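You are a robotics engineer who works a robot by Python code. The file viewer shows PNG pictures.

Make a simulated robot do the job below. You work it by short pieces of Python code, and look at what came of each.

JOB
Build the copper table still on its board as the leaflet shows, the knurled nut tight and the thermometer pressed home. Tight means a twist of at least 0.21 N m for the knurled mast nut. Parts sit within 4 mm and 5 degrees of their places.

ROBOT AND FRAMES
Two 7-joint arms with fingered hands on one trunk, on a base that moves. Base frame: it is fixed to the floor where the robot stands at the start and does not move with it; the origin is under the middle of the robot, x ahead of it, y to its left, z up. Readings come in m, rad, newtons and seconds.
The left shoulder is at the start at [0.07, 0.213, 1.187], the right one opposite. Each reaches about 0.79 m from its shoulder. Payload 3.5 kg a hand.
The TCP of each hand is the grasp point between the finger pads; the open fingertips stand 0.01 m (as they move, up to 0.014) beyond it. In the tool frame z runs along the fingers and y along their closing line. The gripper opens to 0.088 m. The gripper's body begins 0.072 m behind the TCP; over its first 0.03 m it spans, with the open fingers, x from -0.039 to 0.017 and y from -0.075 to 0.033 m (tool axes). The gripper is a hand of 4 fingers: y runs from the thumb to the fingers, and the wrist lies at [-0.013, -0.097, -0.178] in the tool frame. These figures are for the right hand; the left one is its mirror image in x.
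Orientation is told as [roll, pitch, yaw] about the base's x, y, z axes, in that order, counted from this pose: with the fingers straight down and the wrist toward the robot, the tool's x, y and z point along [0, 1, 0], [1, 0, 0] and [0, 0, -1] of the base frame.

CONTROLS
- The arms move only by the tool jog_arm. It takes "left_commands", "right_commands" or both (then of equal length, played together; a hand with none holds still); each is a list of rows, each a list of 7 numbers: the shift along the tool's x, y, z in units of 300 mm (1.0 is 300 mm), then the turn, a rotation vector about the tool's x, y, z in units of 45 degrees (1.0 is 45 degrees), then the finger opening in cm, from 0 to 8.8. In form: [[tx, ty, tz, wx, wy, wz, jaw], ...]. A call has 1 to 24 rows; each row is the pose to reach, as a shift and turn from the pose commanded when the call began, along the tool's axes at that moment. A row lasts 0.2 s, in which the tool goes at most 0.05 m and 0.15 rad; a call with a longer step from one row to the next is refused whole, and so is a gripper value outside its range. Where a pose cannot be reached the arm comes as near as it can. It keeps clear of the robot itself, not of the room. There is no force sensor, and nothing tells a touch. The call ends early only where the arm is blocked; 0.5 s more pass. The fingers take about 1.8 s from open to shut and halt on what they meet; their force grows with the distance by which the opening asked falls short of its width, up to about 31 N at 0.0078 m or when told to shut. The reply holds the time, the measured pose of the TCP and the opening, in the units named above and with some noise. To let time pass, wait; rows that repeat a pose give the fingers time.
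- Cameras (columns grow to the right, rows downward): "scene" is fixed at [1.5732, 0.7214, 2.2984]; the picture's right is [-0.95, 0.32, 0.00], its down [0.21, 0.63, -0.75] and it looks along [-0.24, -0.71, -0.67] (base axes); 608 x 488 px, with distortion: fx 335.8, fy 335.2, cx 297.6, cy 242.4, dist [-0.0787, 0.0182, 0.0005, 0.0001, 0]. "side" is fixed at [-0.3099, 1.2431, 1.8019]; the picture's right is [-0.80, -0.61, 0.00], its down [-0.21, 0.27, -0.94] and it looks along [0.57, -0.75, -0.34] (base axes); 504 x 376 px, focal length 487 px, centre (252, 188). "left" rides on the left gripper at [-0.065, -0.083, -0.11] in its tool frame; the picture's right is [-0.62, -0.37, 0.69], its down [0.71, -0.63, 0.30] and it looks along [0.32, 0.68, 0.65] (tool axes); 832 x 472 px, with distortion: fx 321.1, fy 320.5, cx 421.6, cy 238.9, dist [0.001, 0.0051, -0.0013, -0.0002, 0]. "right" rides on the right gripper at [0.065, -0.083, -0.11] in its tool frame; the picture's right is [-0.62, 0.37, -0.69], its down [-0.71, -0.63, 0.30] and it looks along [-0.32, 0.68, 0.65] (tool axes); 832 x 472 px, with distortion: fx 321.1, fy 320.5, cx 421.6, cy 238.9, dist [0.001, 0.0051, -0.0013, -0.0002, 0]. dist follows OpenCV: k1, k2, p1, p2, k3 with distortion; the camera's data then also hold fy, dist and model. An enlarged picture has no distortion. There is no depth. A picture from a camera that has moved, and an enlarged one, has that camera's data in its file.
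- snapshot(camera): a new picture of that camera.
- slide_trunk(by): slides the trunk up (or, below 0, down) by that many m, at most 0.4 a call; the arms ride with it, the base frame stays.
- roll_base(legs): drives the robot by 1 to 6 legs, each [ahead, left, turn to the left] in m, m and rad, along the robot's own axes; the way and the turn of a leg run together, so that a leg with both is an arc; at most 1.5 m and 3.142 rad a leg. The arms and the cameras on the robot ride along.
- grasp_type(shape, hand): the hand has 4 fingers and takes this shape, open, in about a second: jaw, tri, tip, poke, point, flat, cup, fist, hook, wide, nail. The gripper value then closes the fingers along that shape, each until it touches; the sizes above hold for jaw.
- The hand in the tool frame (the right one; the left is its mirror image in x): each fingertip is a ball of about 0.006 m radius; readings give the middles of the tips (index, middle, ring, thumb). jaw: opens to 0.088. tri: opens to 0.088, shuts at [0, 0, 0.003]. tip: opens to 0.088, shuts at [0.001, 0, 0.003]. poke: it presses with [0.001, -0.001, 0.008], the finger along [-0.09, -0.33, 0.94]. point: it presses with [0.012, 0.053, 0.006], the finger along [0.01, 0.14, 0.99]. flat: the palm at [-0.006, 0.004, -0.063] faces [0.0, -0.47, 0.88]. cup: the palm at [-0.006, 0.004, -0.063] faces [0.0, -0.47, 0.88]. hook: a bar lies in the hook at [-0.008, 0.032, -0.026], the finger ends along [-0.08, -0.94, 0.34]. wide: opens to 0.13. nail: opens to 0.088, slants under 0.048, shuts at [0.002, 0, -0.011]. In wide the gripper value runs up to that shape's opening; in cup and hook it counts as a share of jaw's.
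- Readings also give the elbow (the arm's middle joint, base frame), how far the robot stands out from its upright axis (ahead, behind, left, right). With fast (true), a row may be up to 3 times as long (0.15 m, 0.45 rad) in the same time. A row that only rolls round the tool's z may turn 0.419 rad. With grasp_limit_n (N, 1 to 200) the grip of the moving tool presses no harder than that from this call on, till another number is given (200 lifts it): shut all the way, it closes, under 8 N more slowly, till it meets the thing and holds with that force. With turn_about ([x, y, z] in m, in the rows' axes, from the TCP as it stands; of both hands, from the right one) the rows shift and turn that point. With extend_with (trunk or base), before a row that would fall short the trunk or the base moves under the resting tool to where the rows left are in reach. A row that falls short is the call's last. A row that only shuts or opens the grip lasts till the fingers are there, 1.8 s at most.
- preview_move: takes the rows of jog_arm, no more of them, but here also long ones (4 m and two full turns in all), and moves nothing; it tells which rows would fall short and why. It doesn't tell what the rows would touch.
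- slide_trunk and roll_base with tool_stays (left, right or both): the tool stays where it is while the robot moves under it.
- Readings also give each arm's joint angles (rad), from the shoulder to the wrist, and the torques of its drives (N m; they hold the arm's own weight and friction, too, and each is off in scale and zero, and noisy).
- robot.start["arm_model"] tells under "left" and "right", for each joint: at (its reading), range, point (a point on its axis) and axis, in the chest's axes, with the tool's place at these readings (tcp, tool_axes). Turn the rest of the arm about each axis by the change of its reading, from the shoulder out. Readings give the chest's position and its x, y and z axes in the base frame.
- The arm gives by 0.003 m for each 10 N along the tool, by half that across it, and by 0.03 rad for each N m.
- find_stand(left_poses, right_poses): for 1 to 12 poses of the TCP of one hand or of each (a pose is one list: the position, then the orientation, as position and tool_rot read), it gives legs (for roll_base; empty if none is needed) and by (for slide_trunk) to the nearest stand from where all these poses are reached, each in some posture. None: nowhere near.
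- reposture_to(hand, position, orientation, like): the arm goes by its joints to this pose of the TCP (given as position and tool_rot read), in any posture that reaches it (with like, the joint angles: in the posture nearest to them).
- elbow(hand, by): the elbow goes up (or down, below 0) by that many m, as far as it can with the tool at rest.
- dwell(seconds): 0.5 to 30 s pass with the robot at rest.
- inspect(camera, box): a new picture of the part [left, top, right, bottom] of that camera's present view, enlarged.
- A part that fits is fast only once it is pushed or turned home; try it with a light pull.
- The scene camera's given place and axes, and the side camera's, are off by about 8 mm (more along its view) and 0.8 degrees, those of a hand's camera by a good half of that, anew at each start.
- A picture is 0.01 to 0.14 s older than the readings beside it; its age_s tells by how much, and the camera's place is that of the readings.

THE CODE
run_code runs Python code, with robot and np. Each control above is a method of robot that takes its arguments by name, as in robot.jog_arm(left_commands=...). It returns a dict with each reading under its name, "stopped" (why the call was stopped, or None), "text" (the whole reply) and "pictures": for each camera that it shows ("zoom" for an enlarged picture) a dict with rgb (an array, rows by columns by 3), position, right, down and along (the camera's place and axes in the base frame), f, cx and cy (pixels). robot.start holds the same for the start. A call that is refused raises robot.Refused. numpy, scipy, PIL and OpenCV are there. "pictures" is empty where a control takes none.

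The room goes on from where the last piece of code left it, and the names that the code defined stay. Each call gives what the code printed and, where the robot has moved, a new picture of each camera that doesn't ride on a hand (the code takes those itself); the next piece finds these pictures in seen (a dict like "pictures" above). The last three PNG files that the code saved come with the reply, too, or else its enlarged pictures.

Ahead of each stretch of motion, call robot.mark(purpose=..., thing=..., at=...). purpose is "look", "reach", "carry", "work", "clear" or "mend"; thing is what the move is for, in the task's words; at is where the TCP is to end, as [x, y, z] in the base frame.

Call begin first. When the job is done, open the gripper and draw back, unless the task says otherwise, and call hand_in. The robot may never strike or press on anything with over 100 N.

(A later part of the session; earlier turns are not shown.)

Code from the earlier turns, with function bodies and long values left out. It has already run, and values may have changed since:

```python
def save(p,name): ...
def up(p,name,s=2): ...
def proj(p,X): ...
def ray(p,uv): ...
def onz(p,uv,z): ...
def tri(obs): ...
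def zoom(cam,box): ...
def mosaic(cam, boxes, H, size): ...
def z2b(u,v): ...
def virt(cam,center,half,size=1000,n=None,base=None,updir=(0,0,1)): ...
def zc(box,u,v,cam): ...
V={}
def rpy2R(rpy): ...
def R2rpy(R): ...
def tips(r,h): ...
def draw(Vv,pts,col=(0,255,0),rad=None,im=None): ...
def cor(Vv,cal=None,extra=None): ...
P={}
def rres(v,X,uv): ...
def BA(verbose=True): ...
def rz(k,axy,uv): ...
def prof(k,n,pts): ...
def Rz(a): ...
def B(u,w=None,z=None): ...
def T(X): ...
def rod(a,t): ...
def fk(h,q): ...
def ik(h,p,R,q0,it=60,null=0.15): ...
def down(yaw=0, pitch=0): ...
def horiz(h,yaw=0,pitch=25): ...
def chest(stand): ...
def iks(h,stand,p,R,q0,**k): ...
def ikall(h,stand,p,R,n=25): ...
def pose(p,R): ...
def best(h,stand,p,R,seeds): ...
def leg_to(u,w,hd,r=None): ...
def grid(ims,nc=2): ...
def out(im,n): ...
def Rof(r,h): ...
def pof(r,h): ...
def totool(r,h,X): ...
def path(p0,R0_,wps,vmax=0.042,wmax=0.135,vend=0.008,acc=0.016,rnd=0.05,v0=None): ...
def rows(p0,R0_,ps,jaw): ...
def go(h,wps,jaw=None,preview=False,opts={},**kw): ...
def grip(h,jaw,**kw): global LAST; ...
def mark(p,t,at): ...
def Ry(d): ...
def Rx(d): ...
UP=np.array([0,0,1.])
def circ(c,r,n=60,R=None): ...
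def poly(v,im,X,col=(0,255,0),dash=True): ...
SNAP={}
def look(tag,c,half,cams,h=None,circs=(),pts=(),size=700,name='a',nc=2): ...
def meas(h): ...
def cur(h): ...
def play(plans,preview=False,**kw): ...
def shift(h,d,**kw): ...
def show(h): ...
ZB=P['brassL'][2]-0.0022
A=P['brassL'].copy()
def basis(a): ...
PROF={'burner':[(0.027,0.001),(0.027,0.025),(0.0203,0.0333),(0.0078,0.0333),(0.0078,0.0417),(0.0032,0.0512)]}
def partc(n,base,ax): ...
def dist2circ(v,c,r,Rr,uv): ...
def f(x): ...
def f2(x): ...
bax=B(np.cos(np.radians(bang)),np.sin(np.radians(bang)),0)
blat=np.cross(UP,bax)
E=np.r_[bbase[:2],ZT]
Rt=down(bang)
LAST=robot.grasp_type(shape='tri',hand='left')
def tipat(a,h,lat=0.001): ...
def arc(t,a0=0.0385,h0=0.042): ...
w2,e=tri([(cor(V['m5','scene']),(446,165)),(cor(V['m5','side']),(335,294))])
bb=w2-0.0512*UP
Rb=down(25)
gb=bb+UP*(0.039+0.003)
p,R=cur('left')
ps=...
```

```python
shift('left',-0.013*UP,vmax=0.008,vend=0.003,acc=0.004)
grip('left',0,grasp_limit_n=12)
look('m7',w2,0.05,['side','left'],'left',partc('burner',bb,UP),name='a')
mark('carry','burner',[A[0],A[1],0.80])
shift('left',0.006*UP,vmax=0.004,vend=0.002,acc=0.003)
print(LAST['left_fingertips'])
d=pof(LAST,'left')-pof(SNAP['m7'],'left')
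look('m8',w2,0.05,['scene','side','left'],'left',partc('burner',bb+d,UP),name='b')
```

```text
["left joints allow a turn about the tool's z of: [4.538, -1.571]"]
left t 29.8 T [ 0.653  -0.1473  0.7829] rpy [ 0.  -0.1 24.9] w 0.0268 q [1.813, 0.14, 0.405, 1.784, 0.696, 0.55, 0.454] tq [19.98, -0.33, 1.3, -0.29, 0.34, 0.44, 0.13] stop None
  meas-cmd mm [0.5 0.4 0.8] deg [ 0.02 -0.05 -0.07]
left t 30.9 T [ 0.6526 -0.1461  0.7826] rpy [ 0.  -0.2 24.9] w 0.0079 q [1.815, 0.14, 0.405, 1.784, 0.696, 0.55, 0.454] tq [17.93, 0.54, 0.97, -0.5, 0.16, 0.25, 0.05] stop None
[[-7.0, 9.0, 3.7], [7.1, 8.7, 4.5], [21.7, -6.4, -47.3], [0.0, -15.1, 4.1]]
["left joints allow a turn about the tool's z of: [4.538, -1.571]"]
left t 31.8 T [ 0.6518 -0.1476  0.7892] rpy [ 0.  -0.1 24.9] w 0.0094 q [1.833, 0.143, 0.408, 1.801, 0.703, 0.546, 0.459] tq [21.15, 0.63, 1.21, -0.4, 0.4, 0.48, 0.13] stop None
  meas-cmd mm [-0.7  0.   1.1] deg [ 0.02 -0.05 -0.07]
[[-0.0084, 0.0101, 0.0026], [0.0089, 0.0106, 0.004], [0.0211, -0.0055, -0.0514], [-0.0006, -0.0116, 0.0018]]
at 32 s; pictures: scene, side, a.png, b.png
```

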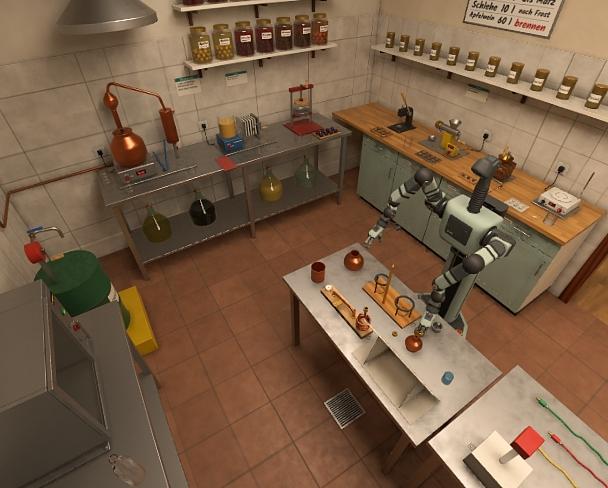

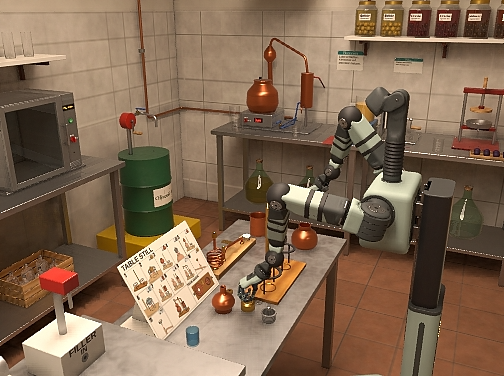

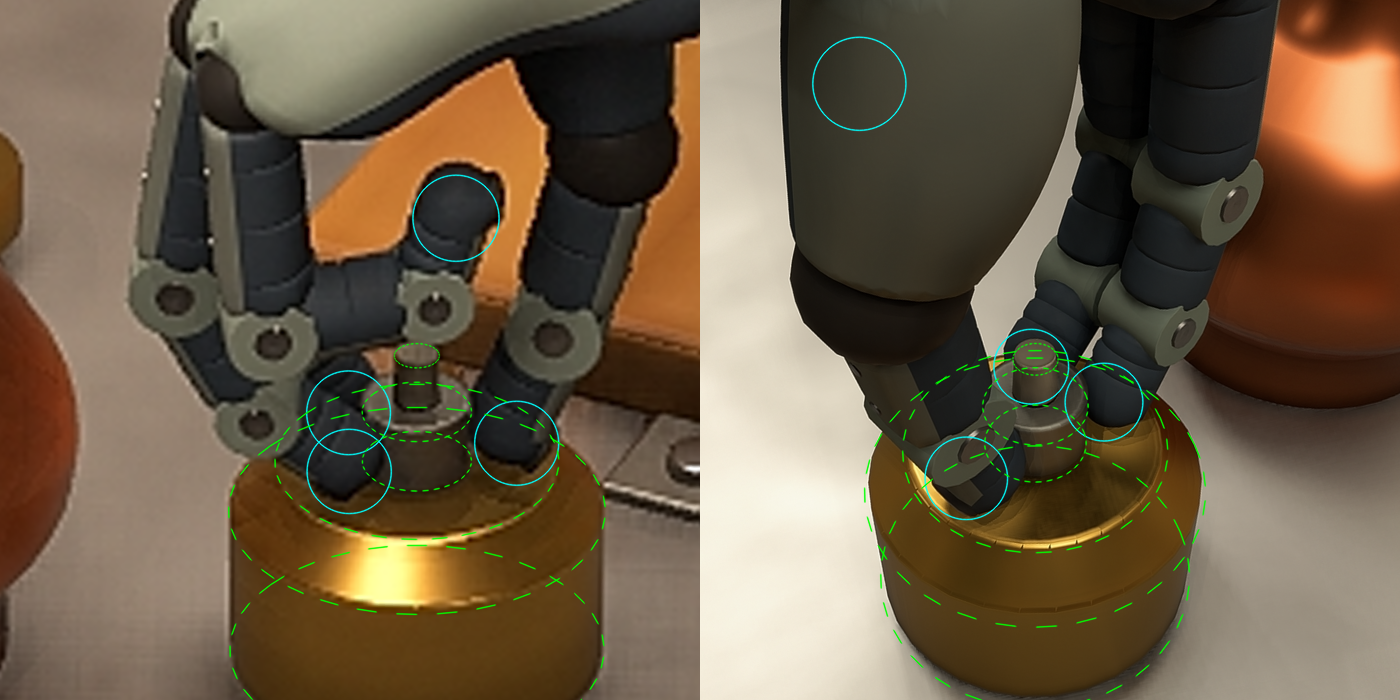

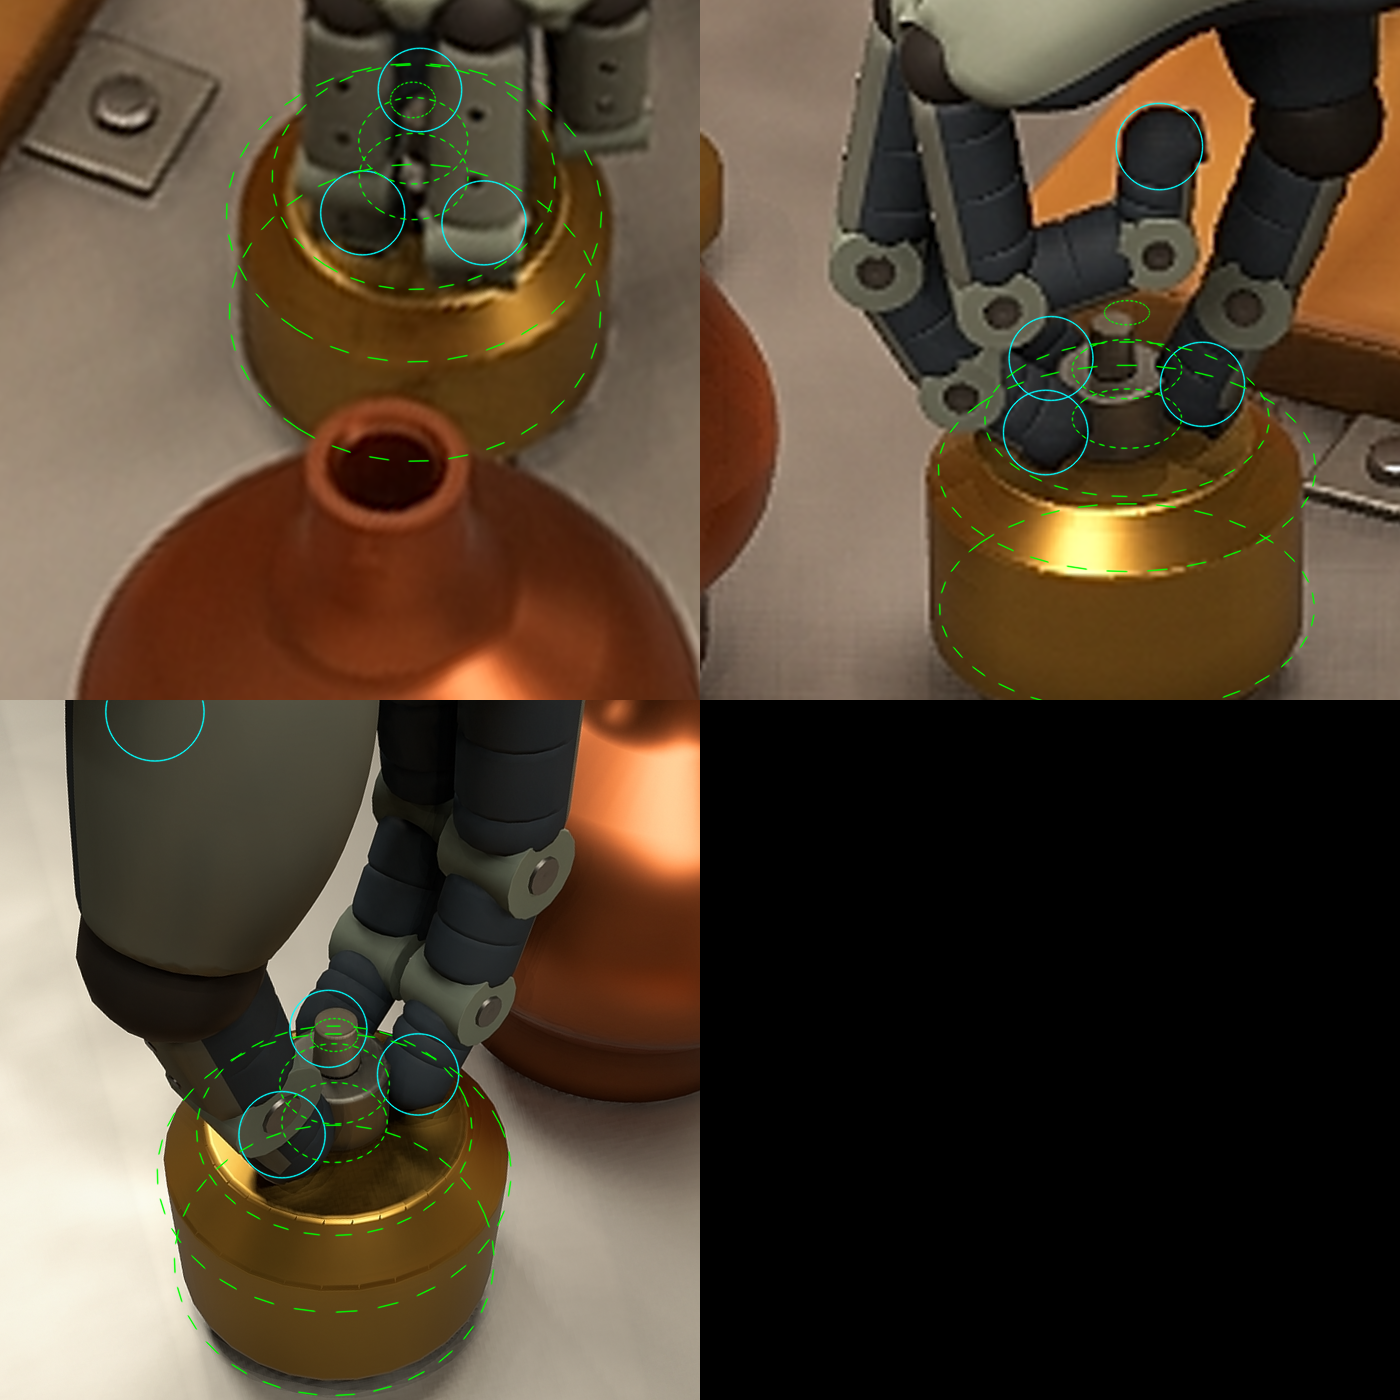

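```python
LAST=robot.dwell(seconds=2); show('left'); print(LAST['left_fingertips'])
look('m9',w2,0.05,['side','left'],'left',partc('burner',bb+d,UP),name='b')
```

```text
left t 33.8 T [ 0.6519 -0.1477  0.7889] rpy [ 0.  -0.1 24.9] w 0.0094 q [1.833, 0.143, 0.408, 1.801, 0.702, 0.546, 0.459] tq [20.73, 0.15, 1.41, -0.41, 0.43, 0.55, 0.16] stop None
[[-0.0084, 0.0101, 0.0026], [0.0089, 0.0106, 0.004], [0.0207, -0.0037, -0.0553], [-0.0006, -0.0116, 0.0018]]
at 34 s; pictures: scene, side, b.png
```

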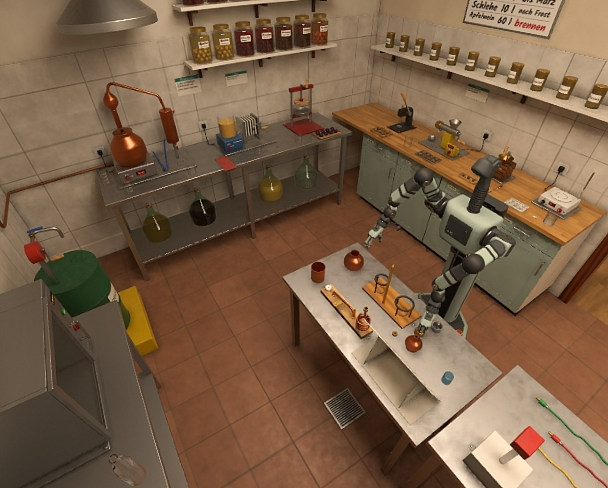

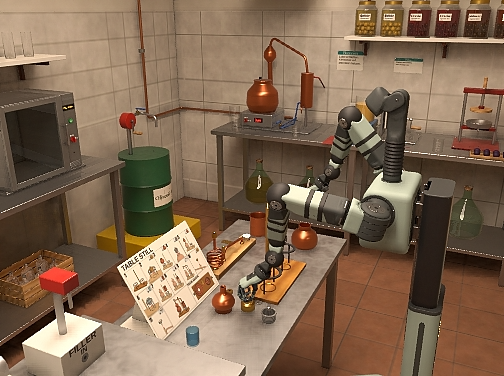

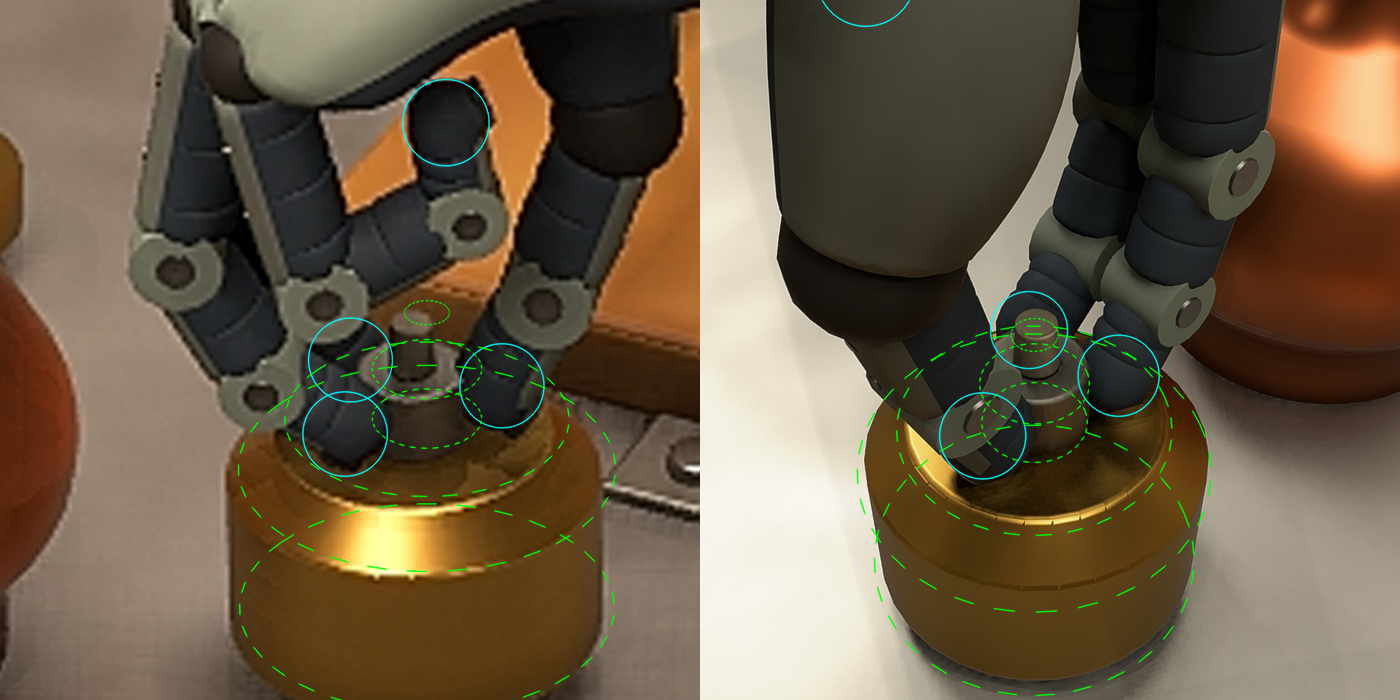

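```python
w3,e=tri([(cor(V['m8','side']),(411,322)),(cor(V['m8','left']),(335,324))]); print(T(w3),e)
bo=totool(SNAP['m8'],'left',w3-0.0512*UP); print(bo*1000)
Rb2=Rb@Rx(-3)
seatA=np.array([A[0],A[1],ZB])
pb=seatA-Rb2@bo
p,R=cur('left')
mark('carry','burner',pb)
go('left',[(np.r_[p[:2],0.90],Rb),(np.r_[pb[:2],0.90],Rb2),(pb+0.013*UP,Rb2,0.018)],vmax=0.028,vend=0.004,acc=0.008,rnd=[0.03,0.025])
def held(h,o): p,R=meas(h); return p+R@o
bn=held('left',bo); print(T(bn-seatA)*1000)
look('b5',bn+0.035*UP,0.065,['scene','side','left'],None,partc('burner',bn,Rb2@Rb.T@UP)+[(A,0.033)])
```

```text
[ 0.65293267 -0.14687056  0.79826759] [np.float64(1.918723681932754e-06), np.float64(1.9187236820232007e-06)]
[ 0.21584975  1.31748354 42.13375087]
["left joints allow a turn about the tool's z of: [4.363, -0.873]"]
left t 37.5 T [ 0.6305 -0.2991  0.8117] rpy [ 0.2 -3.2 25. ] w 0.0094 q [1.773, -0.237, 0.684, 1.672, 1.121, 0.398, 0.815] tq [20.1, 1.38, 2.1, -0.91, 0.77, 0.4, 0.1] stop None
  meas-cmd mm [-0.3 -0.3 -0. ] deg [ 0.24 -0.12  0.05]
[-0.18369561 -0.10501707 12.98966066]
at 37 s; pictures: scene, side, a.png
```

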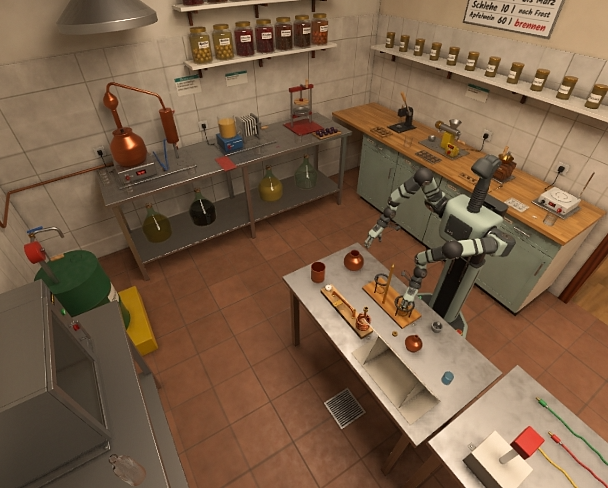

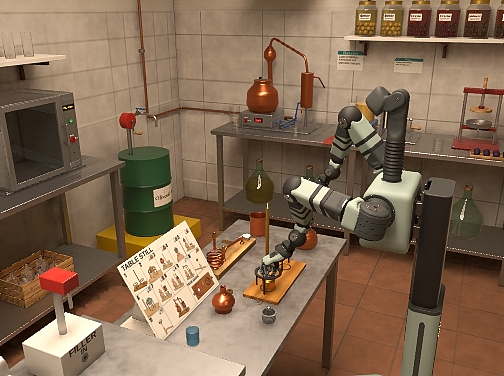

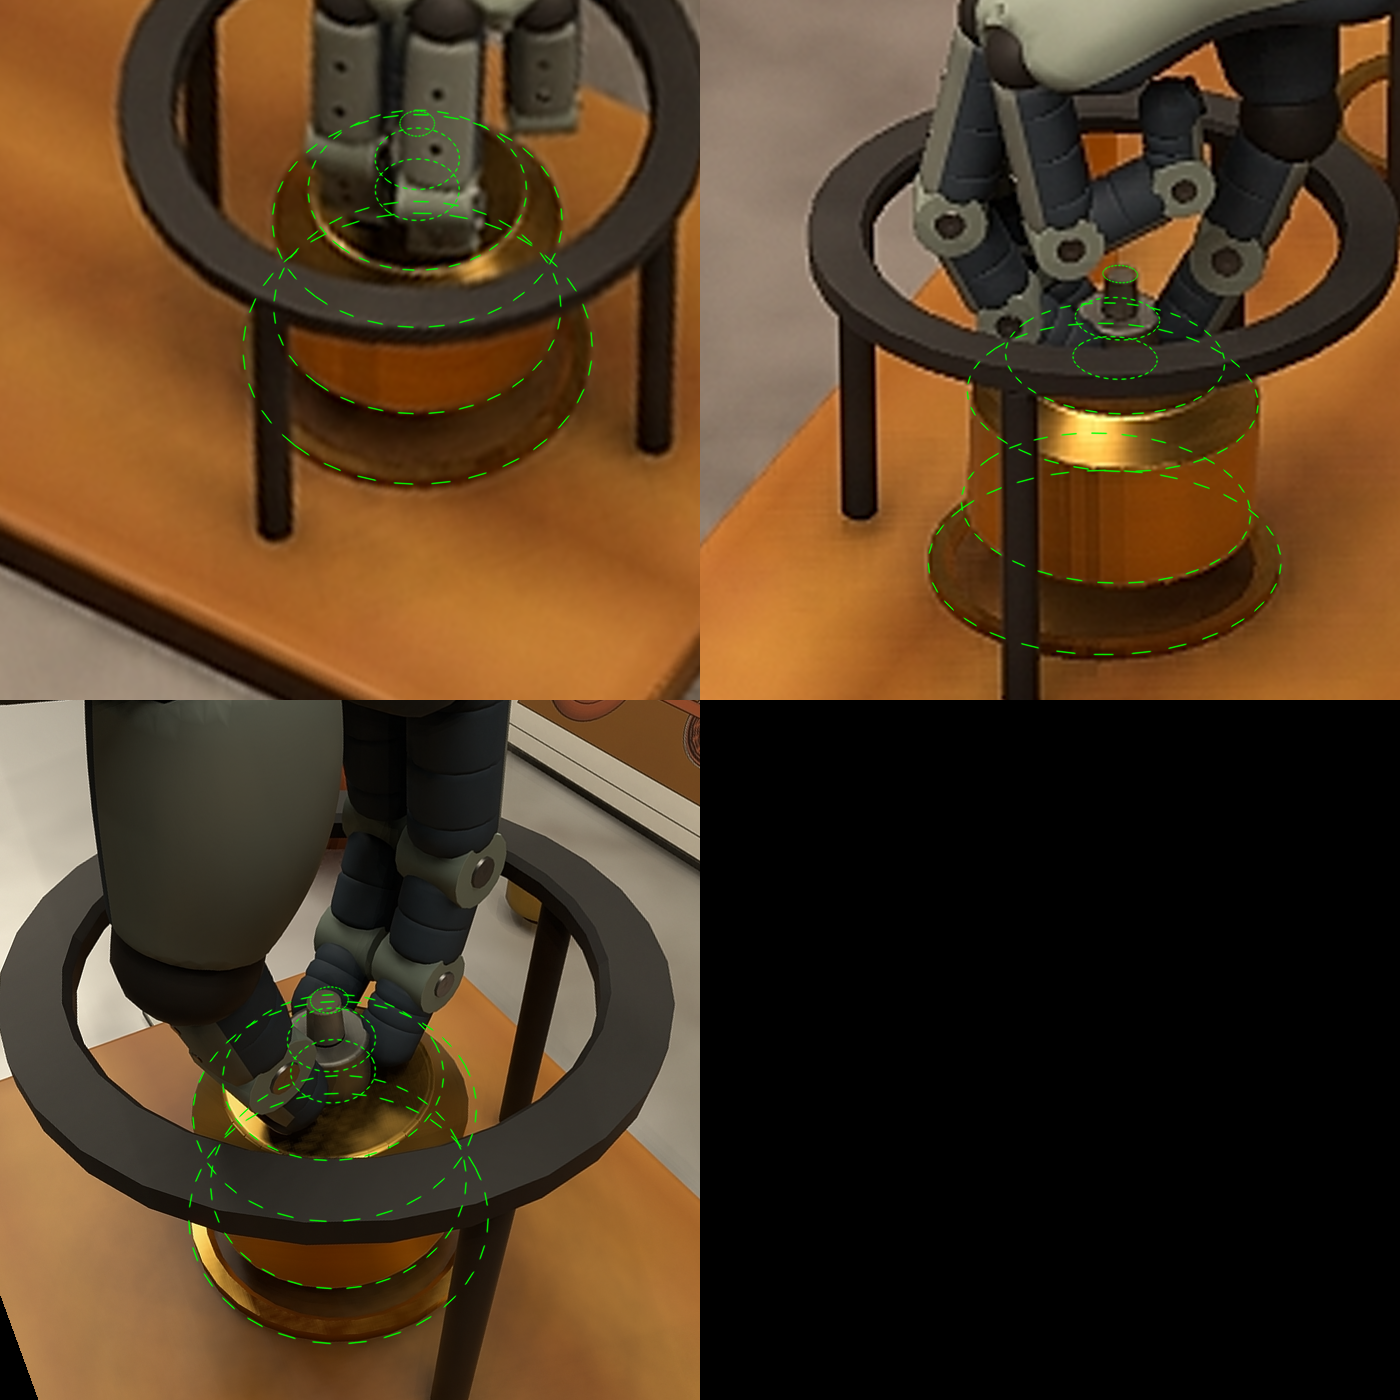

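```python
Rb3=Rb@Rx(-1.2)
pb=seatA-Rb3@bo
go('left',[(pb-0.0005*UP,Rb3)],vmax=0.005,vend=0.002,acc=0.003)
bn=held('left',bo); print(T(bn-seatA)*1000)
look('b6',bn+0.035*UP,0.065,['scene','side'],None,partc('burner',seatA,UP)+[(A,0.033)])
```

```text
["left joints allow a turn about the tool's z of: [4.712, -0.873]"]
left t 38.6 T [ 0.6312 -0.2983  0.8001] rpy [ 0.3 -1.3 25. ] w 0.0074 q [1.751, -0.222, 0.668, 1.634, 1.072, 0.38, 0.761] tq [18.28, 1.74, 1.95, -0.57, 0.51, 0.17, 0.09] stop None
  meas-cmd mm [-0.8 -0.1  1.8] deg [ 0.36  0.04 -0.01]
[-0.80862458  0.18952244  1.29253213]
at 39 s; pictures: scene, side, a.png
```

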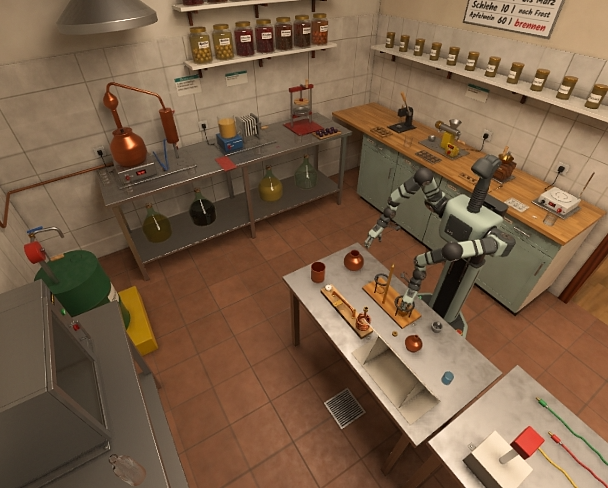

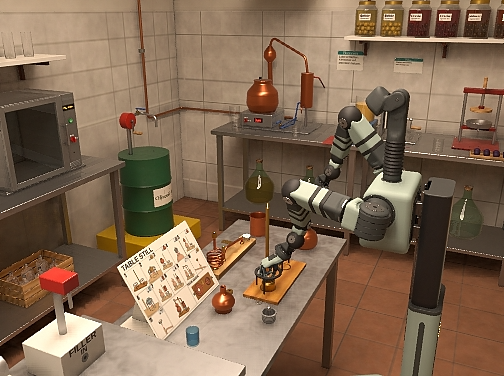

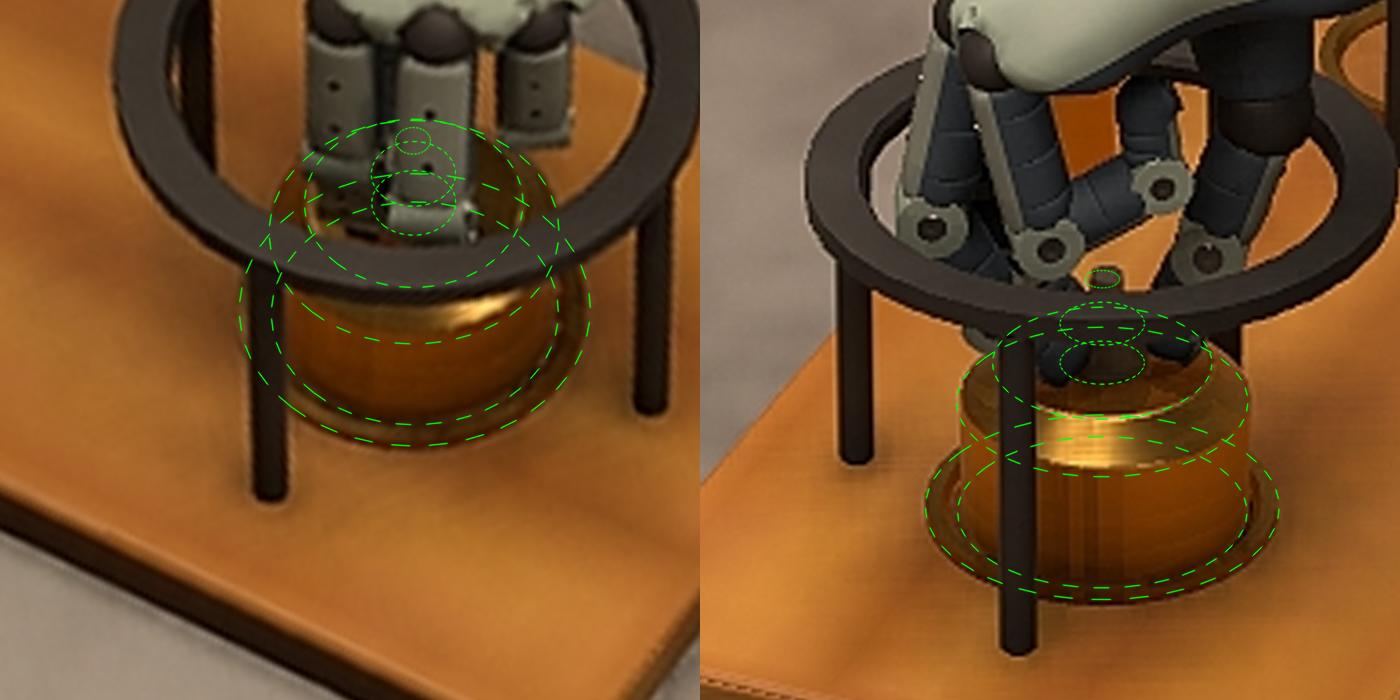

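```python
mark('clear','burner',cur('left')[0]+0.08*UP)
grip('left',2.0)
p,R=cur('left')
Rk=down(0); gk=P['knob']-0.0065*UP+0.0035*UP
Rbo=down(0); gbo=P['boiler']-0.0115*UP+0.003*UP
pl=path(p,R,[(p+0.04*UP,R,0.012),(p+0.10*UP,R),(gk+0.10*UP,Rk),(gk+0.035*UP,Rk)],vmax=0.035,vend=0.005,acc=0.012,rnd=[0.0,0.03,0.04])
pr=path(*cur('right'),[(gbo+0.09*UP,Rbo),(gbo+0.03*UP,Rbo)],vmax=0.02,vend=0.005,acc=0.008)
pr=[cur('right')]*(len(pl)-len(pr))+pr
plan={'left':(pl,[2.0]*8+[3.2]*(len(pl)-8)),'right':(pr,[8.8]*(len(pl)-8)+[7.8]*8)}
play(plan,preview=True)
mark('reach','boiler',gbo)
play(plan)
print(LAST['right_fingertips'])
bt=P['boiler']
look('p1',bt,0.08,['scene','side','right'],'right',[(bt,0.029),(bt-0.02*UP,0.029)])
look('p1b',A+0.03*UP,0.065,['scene','side'],None,partc('burner',seatA,UP)+[(A,0.033),(np.r_[A[:2],ZB+0.0745],0.0546),(np.r_[A[:2],ZB+0.0745],0.043)],name='b')
```

```text
left t 40.1 T [ 0.6313 -0.2977  0.7985] rpy [ 0.5 -1.3 24.9] w 0.0214 q [1.749, -0.223, 0.668, 1.635, 1.073, 0.382, 0.761] tq [18.6, 1.07, 1.71, -0.56, 0.67, 0.47, 0.17] stop None
[[-7.5, 16.0, 3.0], [6.5, 15.7, 2.4], [21.4, -5.9, -48.6], [0.3, -17.7, 3.0]]
14 rows; every row is in reach
left fingertips at the last pose, as now bent (base frame): [[0.584, 0.003, 0.829], [0.58, 0.017, 0.829], [0.556, 0.025, 0.88], [0.549, 0.002, 0.829]]
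right fingertips at the last pose, as now bent (base frame): [[0.823, -0.563, 0.873], [0.827, -0.577, 0.872], [0.775, -0.603, 0.922], [0.728, -0.592, 0.874]]
["left joints allow a turn about the tool's z of: [3.491, 0.0]", "right joints allow a turn about the tool's z of: [4.538, -3.491]"]
left t 44.1 T [ 0.5547 -0.1193  0.8322] rpy [ 0.2 -0.1  0.1] w 0.0315 q [1.963, 0.784, 0.424, 2.286, 0.375, 0.867, -0.55] tq [14.07, -2.71, 2.51, 0.98, -0.34, 0.4, 0.15] stop None
right t 44.1 T [ 0.6315 -0.736   0.8746] rpy [-0.   0.1 -0.1] w 0.0781 q [2.138, 0.278, -0.559, 1.88, -0.616, 0.332, -0.456] tq [12.92, -4.14, -1.62, -1.94, -0.47, 0.31, -0.05] stop None
  meas-cmd mm [ 0.1 -1.9  0.2] deg [ 0.17 -0.06  0.12]
  meas-cmd mm [-1.3 -0.1 -0.1] deg [ 0.    0.11 -0.11]
[[0.0066, 0.0447, 0.0048], [-0.0069, 0.0451, 0.004], [-0.0211, -0.0058, -0.0463], [-0.0002, -0.0456, 0.0025]]
at 44 s; pictures: scene, side, a.png, b.png
```

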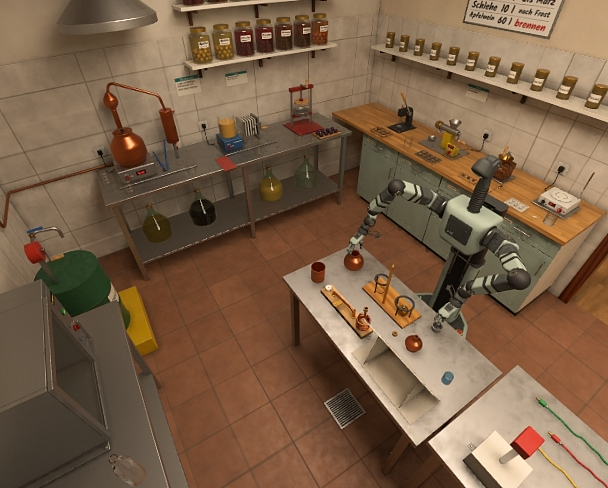

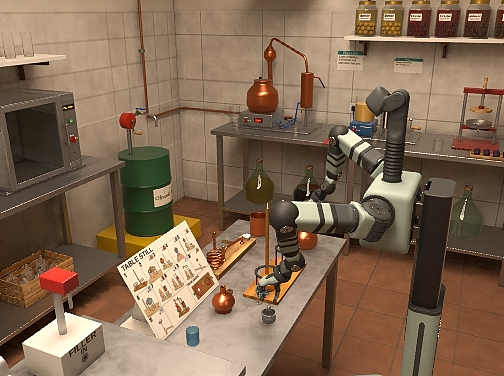

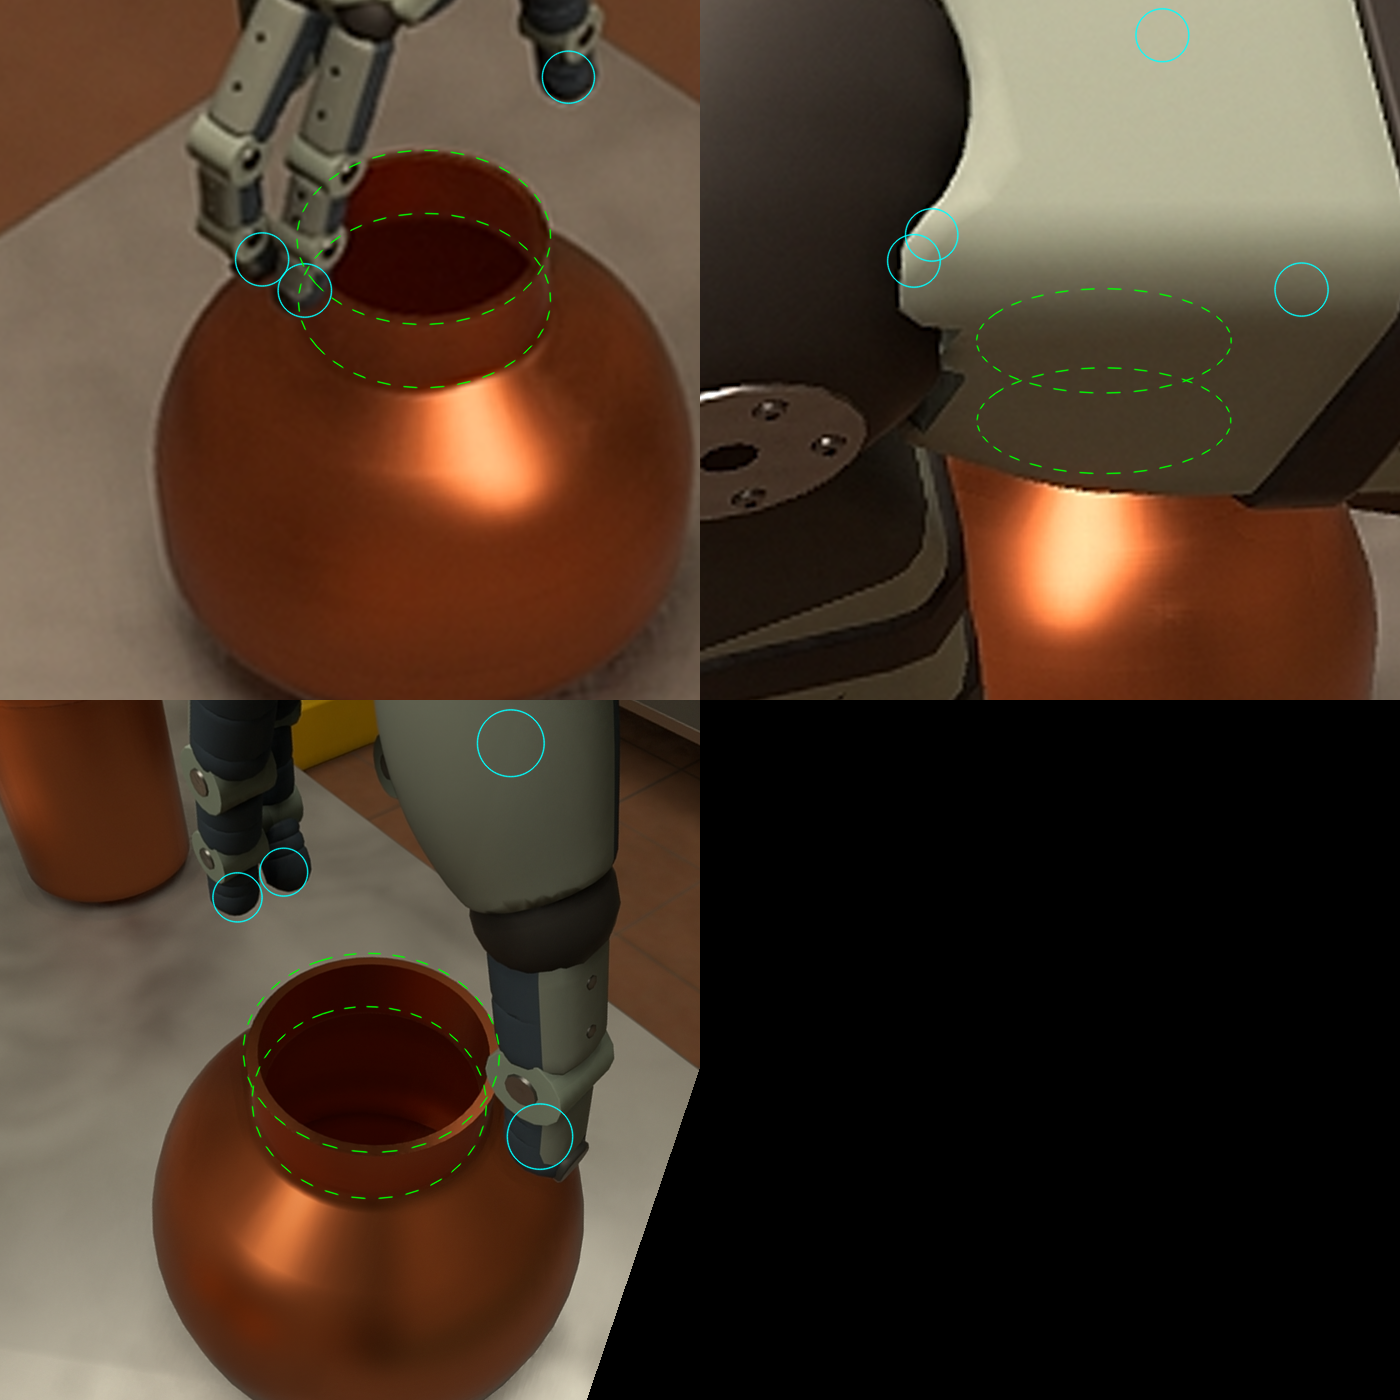

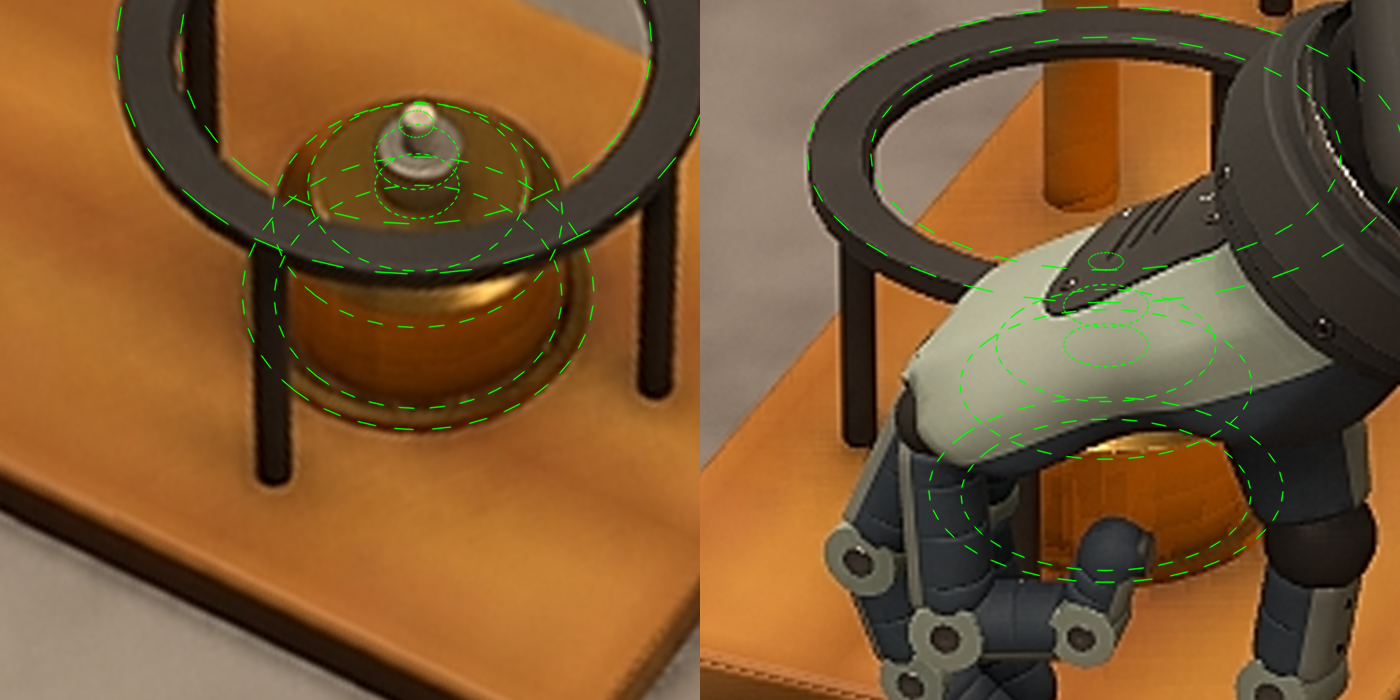

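```python
mark('reach','boiler',gbo)
go('right',[(gbo+B(0.0005,0,-0.0005),Rbo)],vmax=0.014,vend=0.004,acc=0.006)
grip('right',0,grasp_limit_n=22)
SNAP['p2']=LAST
mark('carry','boiler',[A[0],A[1],0.93])
shift('right',0.012*UP,vmax=0.006,vend=0.003,acc=0.003)
print(LAST['right_fingertips'])
d=pof(LAST,'right')-pof(SNAP['p2'],'right')
PROF['boiler']=[(0.029,0.1115),(0.029,0.0915),(0.0632,0.04)]
look('p3',bt-0.04*UP,0.09,['scene','side','right'],'right',partc('boiler',bt+d-0.1115*UP,UP))
```

```text
["right joints allow a turn about the tool's z of: [4.712, -3.491]"]
right t 45.3 T [ 0.6322 -0.7357  0.8444] rpy [-0.   0.1 -0.1] w 0.0781 q [2.042, 0.305, -0.513, 1.826, -0.607, 0.38, -0.457] tq [12.65, -4.46, -1.88, -2.0, -0.4, 0.45, -0.03] stop None
  meas-cmd mm [-1.   0.2  0.2] deg [ 0.    0.11 -0.11]
right t 47.0 T [ 0.6322 -0.7356  0.8445] rpy [-0.   0.1 -0.1] w 0.0548 q [2.042, 0.305, -0.515, 1.826, -0.607, 0.38, -0.456] tq [13.24, -3.81, -1.43, -1.63, -0.47, 0.38, -0.08] stop None
[[7.3, 33.1, 3.9], [-8.1, 33.5, 3.2], [-21.1, -5.8, -46.3], [-0.7, -32.9, 3.1]]
["right joints allow a turn about the tool's z of: [4.538, -3.491]"]
right t 48.1 T [ 0.6314 -0.7363  0.8567] rpy [-0.   0.1 -0.1] w 0.0467 q [2.082, 0.297, -0.532, 1.848, -0.611, 0.361, -0.457] tq [14.98, -5.05, -1.76, -2.67, -0.83, 0.7, 0.02] stop None
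  meas-cmd mm [-1.8 -0.4  0.5] deg [ 0.    0.11 -0.11]
[[0.0085, 0.0324, 0.0042], [-0.0068, 0.0316, 0.0033], [-0.0205, -0.0058, -0.053], [-0.0001, -0.0313, 0.0021]]
at 48 s; pictures: scene, side, a.png
```

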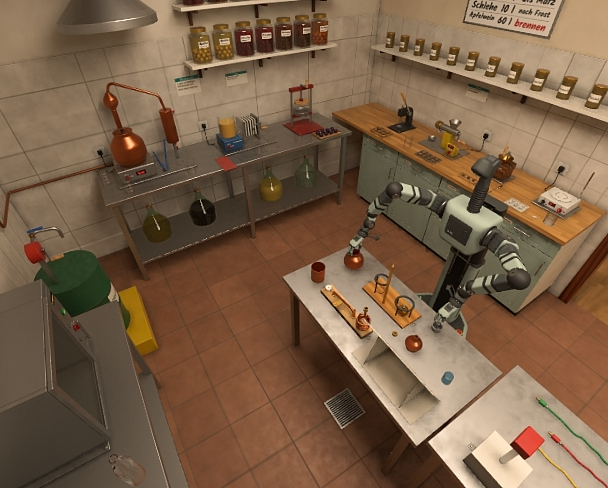

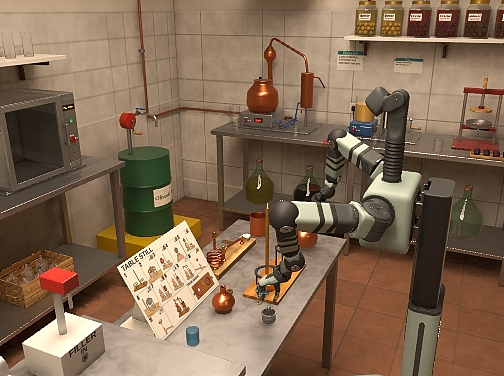

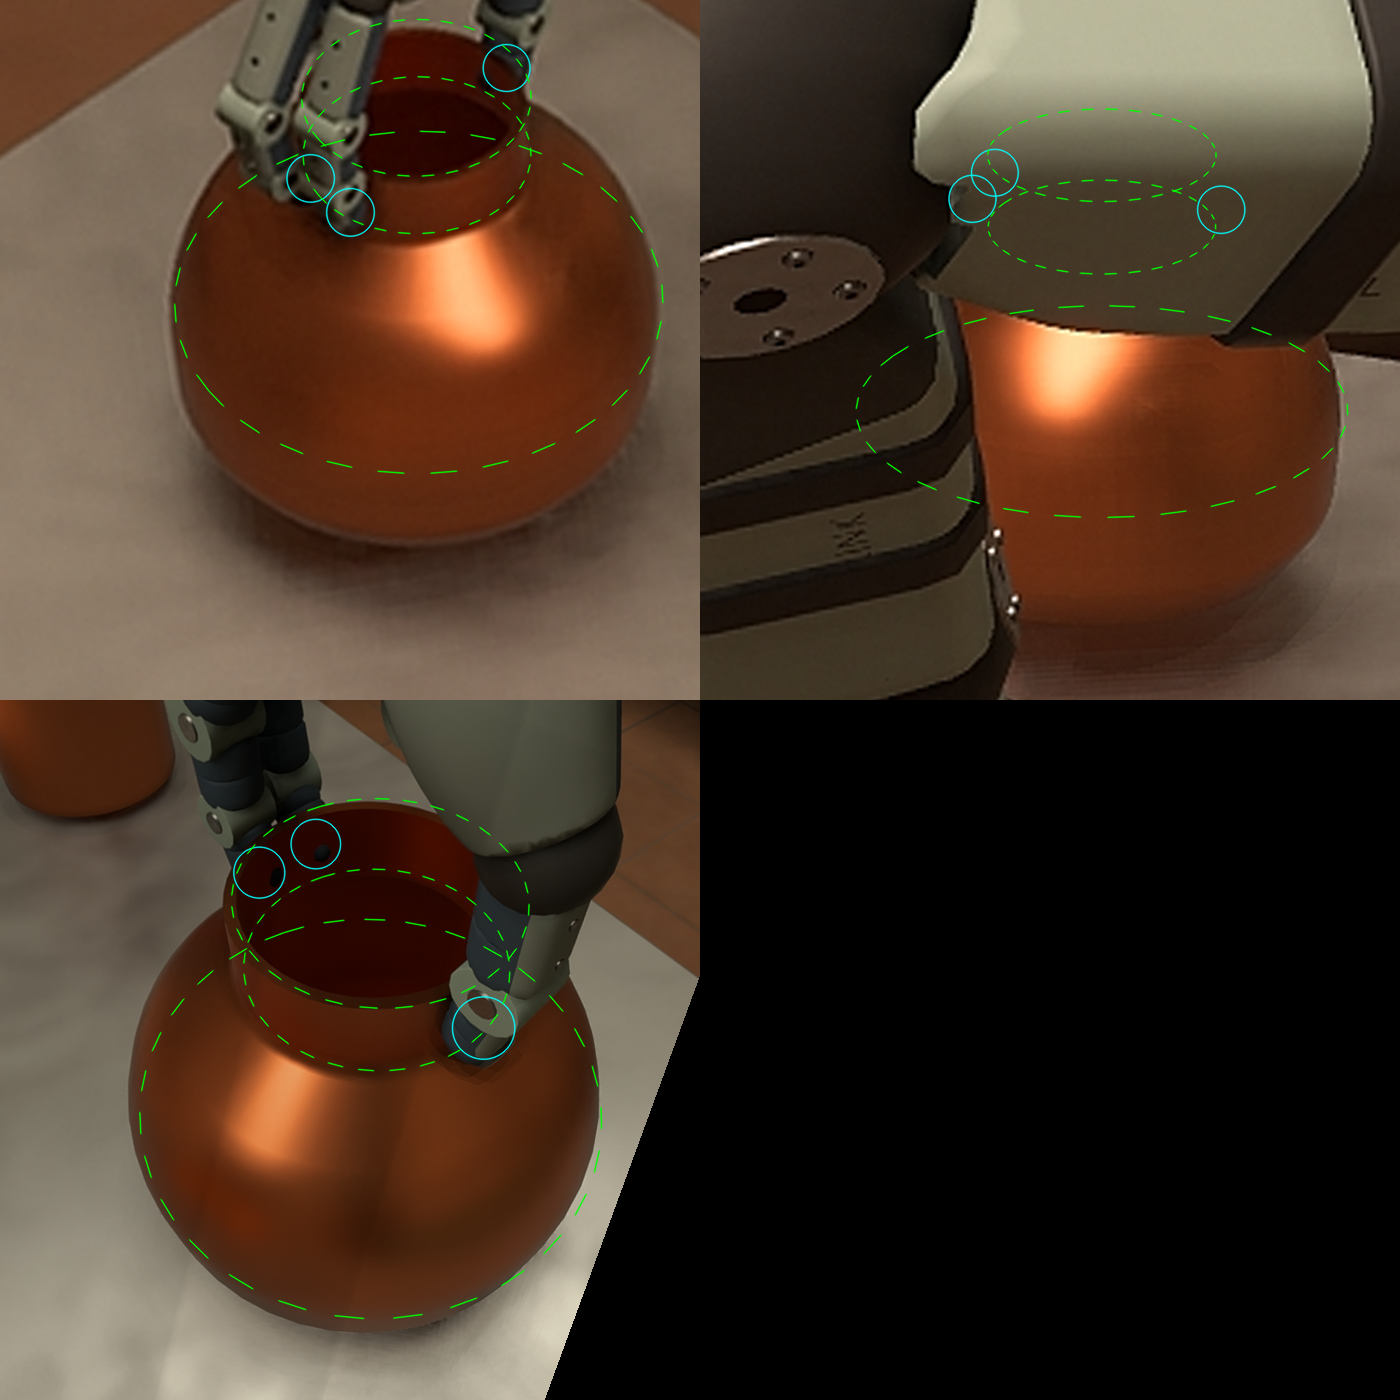

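```python
ZA=ZB+0.0745
bo=totool(SNAP['p2'],'right',bt-0.1115*UP)+np.array([0,0.0015,0.0005]); print(bo)
Rp=down(20)
pp=np.r_[A[:2],ZA]-Rp@bo
p,R=cur('right')
wp=[(np.r_[p[:2],0.975],R),(B(0.58,-0.50,0.98),down(10)),(B(0.58,-0.36,0.975),Rp),(pp+0.035*UP,Rp),(pp+0.010*UP,Rp,0.012)]
kw=dict(vmax=0.035,vend=0.004,acc=0.009,rnd=[0.07,0.06,0.04,0.015])
go('right',wp,preview=True,**kw)
pth=np.array([T(x[0]) for x in path(p,R,wp,**kw)]); print('mast gap',np.min(np.linalg.norm(pth[:,:2]-T(P['mastfoot'])[:2],axis=1))-0.0705)
```

```text
[-0.00026942  0.00229367  0.10329324]
20 rows; every row is in reach
right fingertips at the last pose, as now bent (base frame): [[0.703, -0.13, 0.941], [0.711, -0.142, 0.942], [0.687, -0.174, 0.998], [0.654, -0.17, 0.942]]
mast gap 0.03174499408997457
at 48 s; pictures: scene, side
```

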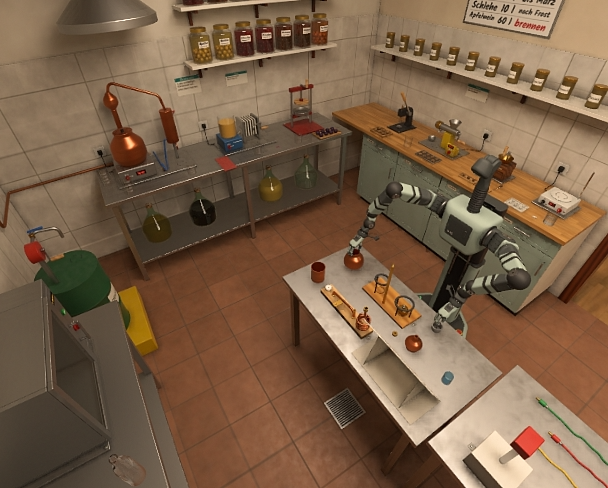

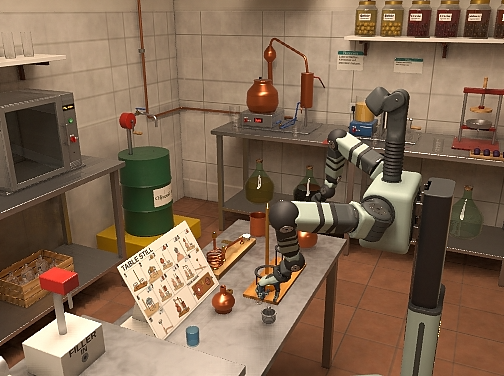

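```python
mark('carry','boiler',pp)
go('right',wp,**kw)
print(LAST['right_fingertips'])
bn=held('right',bo); print(T(bn-np.r_[A[:2],ZA])*1000)
look('p4',bn+0.04*UP,0.09,['scene','side','right'],None,partc('boiler',bn,UP)+[(np.r_[A[:2],ZA],0.0546)],size=800)
```

```text
["right joints allow a turn about the tool's z of: [0.175, -2.793]"]
right t 53.4 T [ 0.6311 -0.2971  0.9439] rpy [ 0.1  0.  19.9] w 0.0455 q [2.297, -0.211, 0.689, 1.869, 0.475, 0.209, 0.084] tq [14.6, 3.78, 2.83, -4.25, 0.02, 1.03, 0.06] stop None
  meas-cmd mm [-0.6  0.5 -0.6] deg [ 0.05  0.02 -0.11]
[[0.0085, 0.0324, 0.0042], [-0.0072, 0.031, 0.0026], [-0.0207, -0.0037, -0.055], [0.0008, -0.0309, 0.003]]
[-0.61980825  0.58386914  9.38932973]
at 53 s; pictures: scene, side, a.png
```

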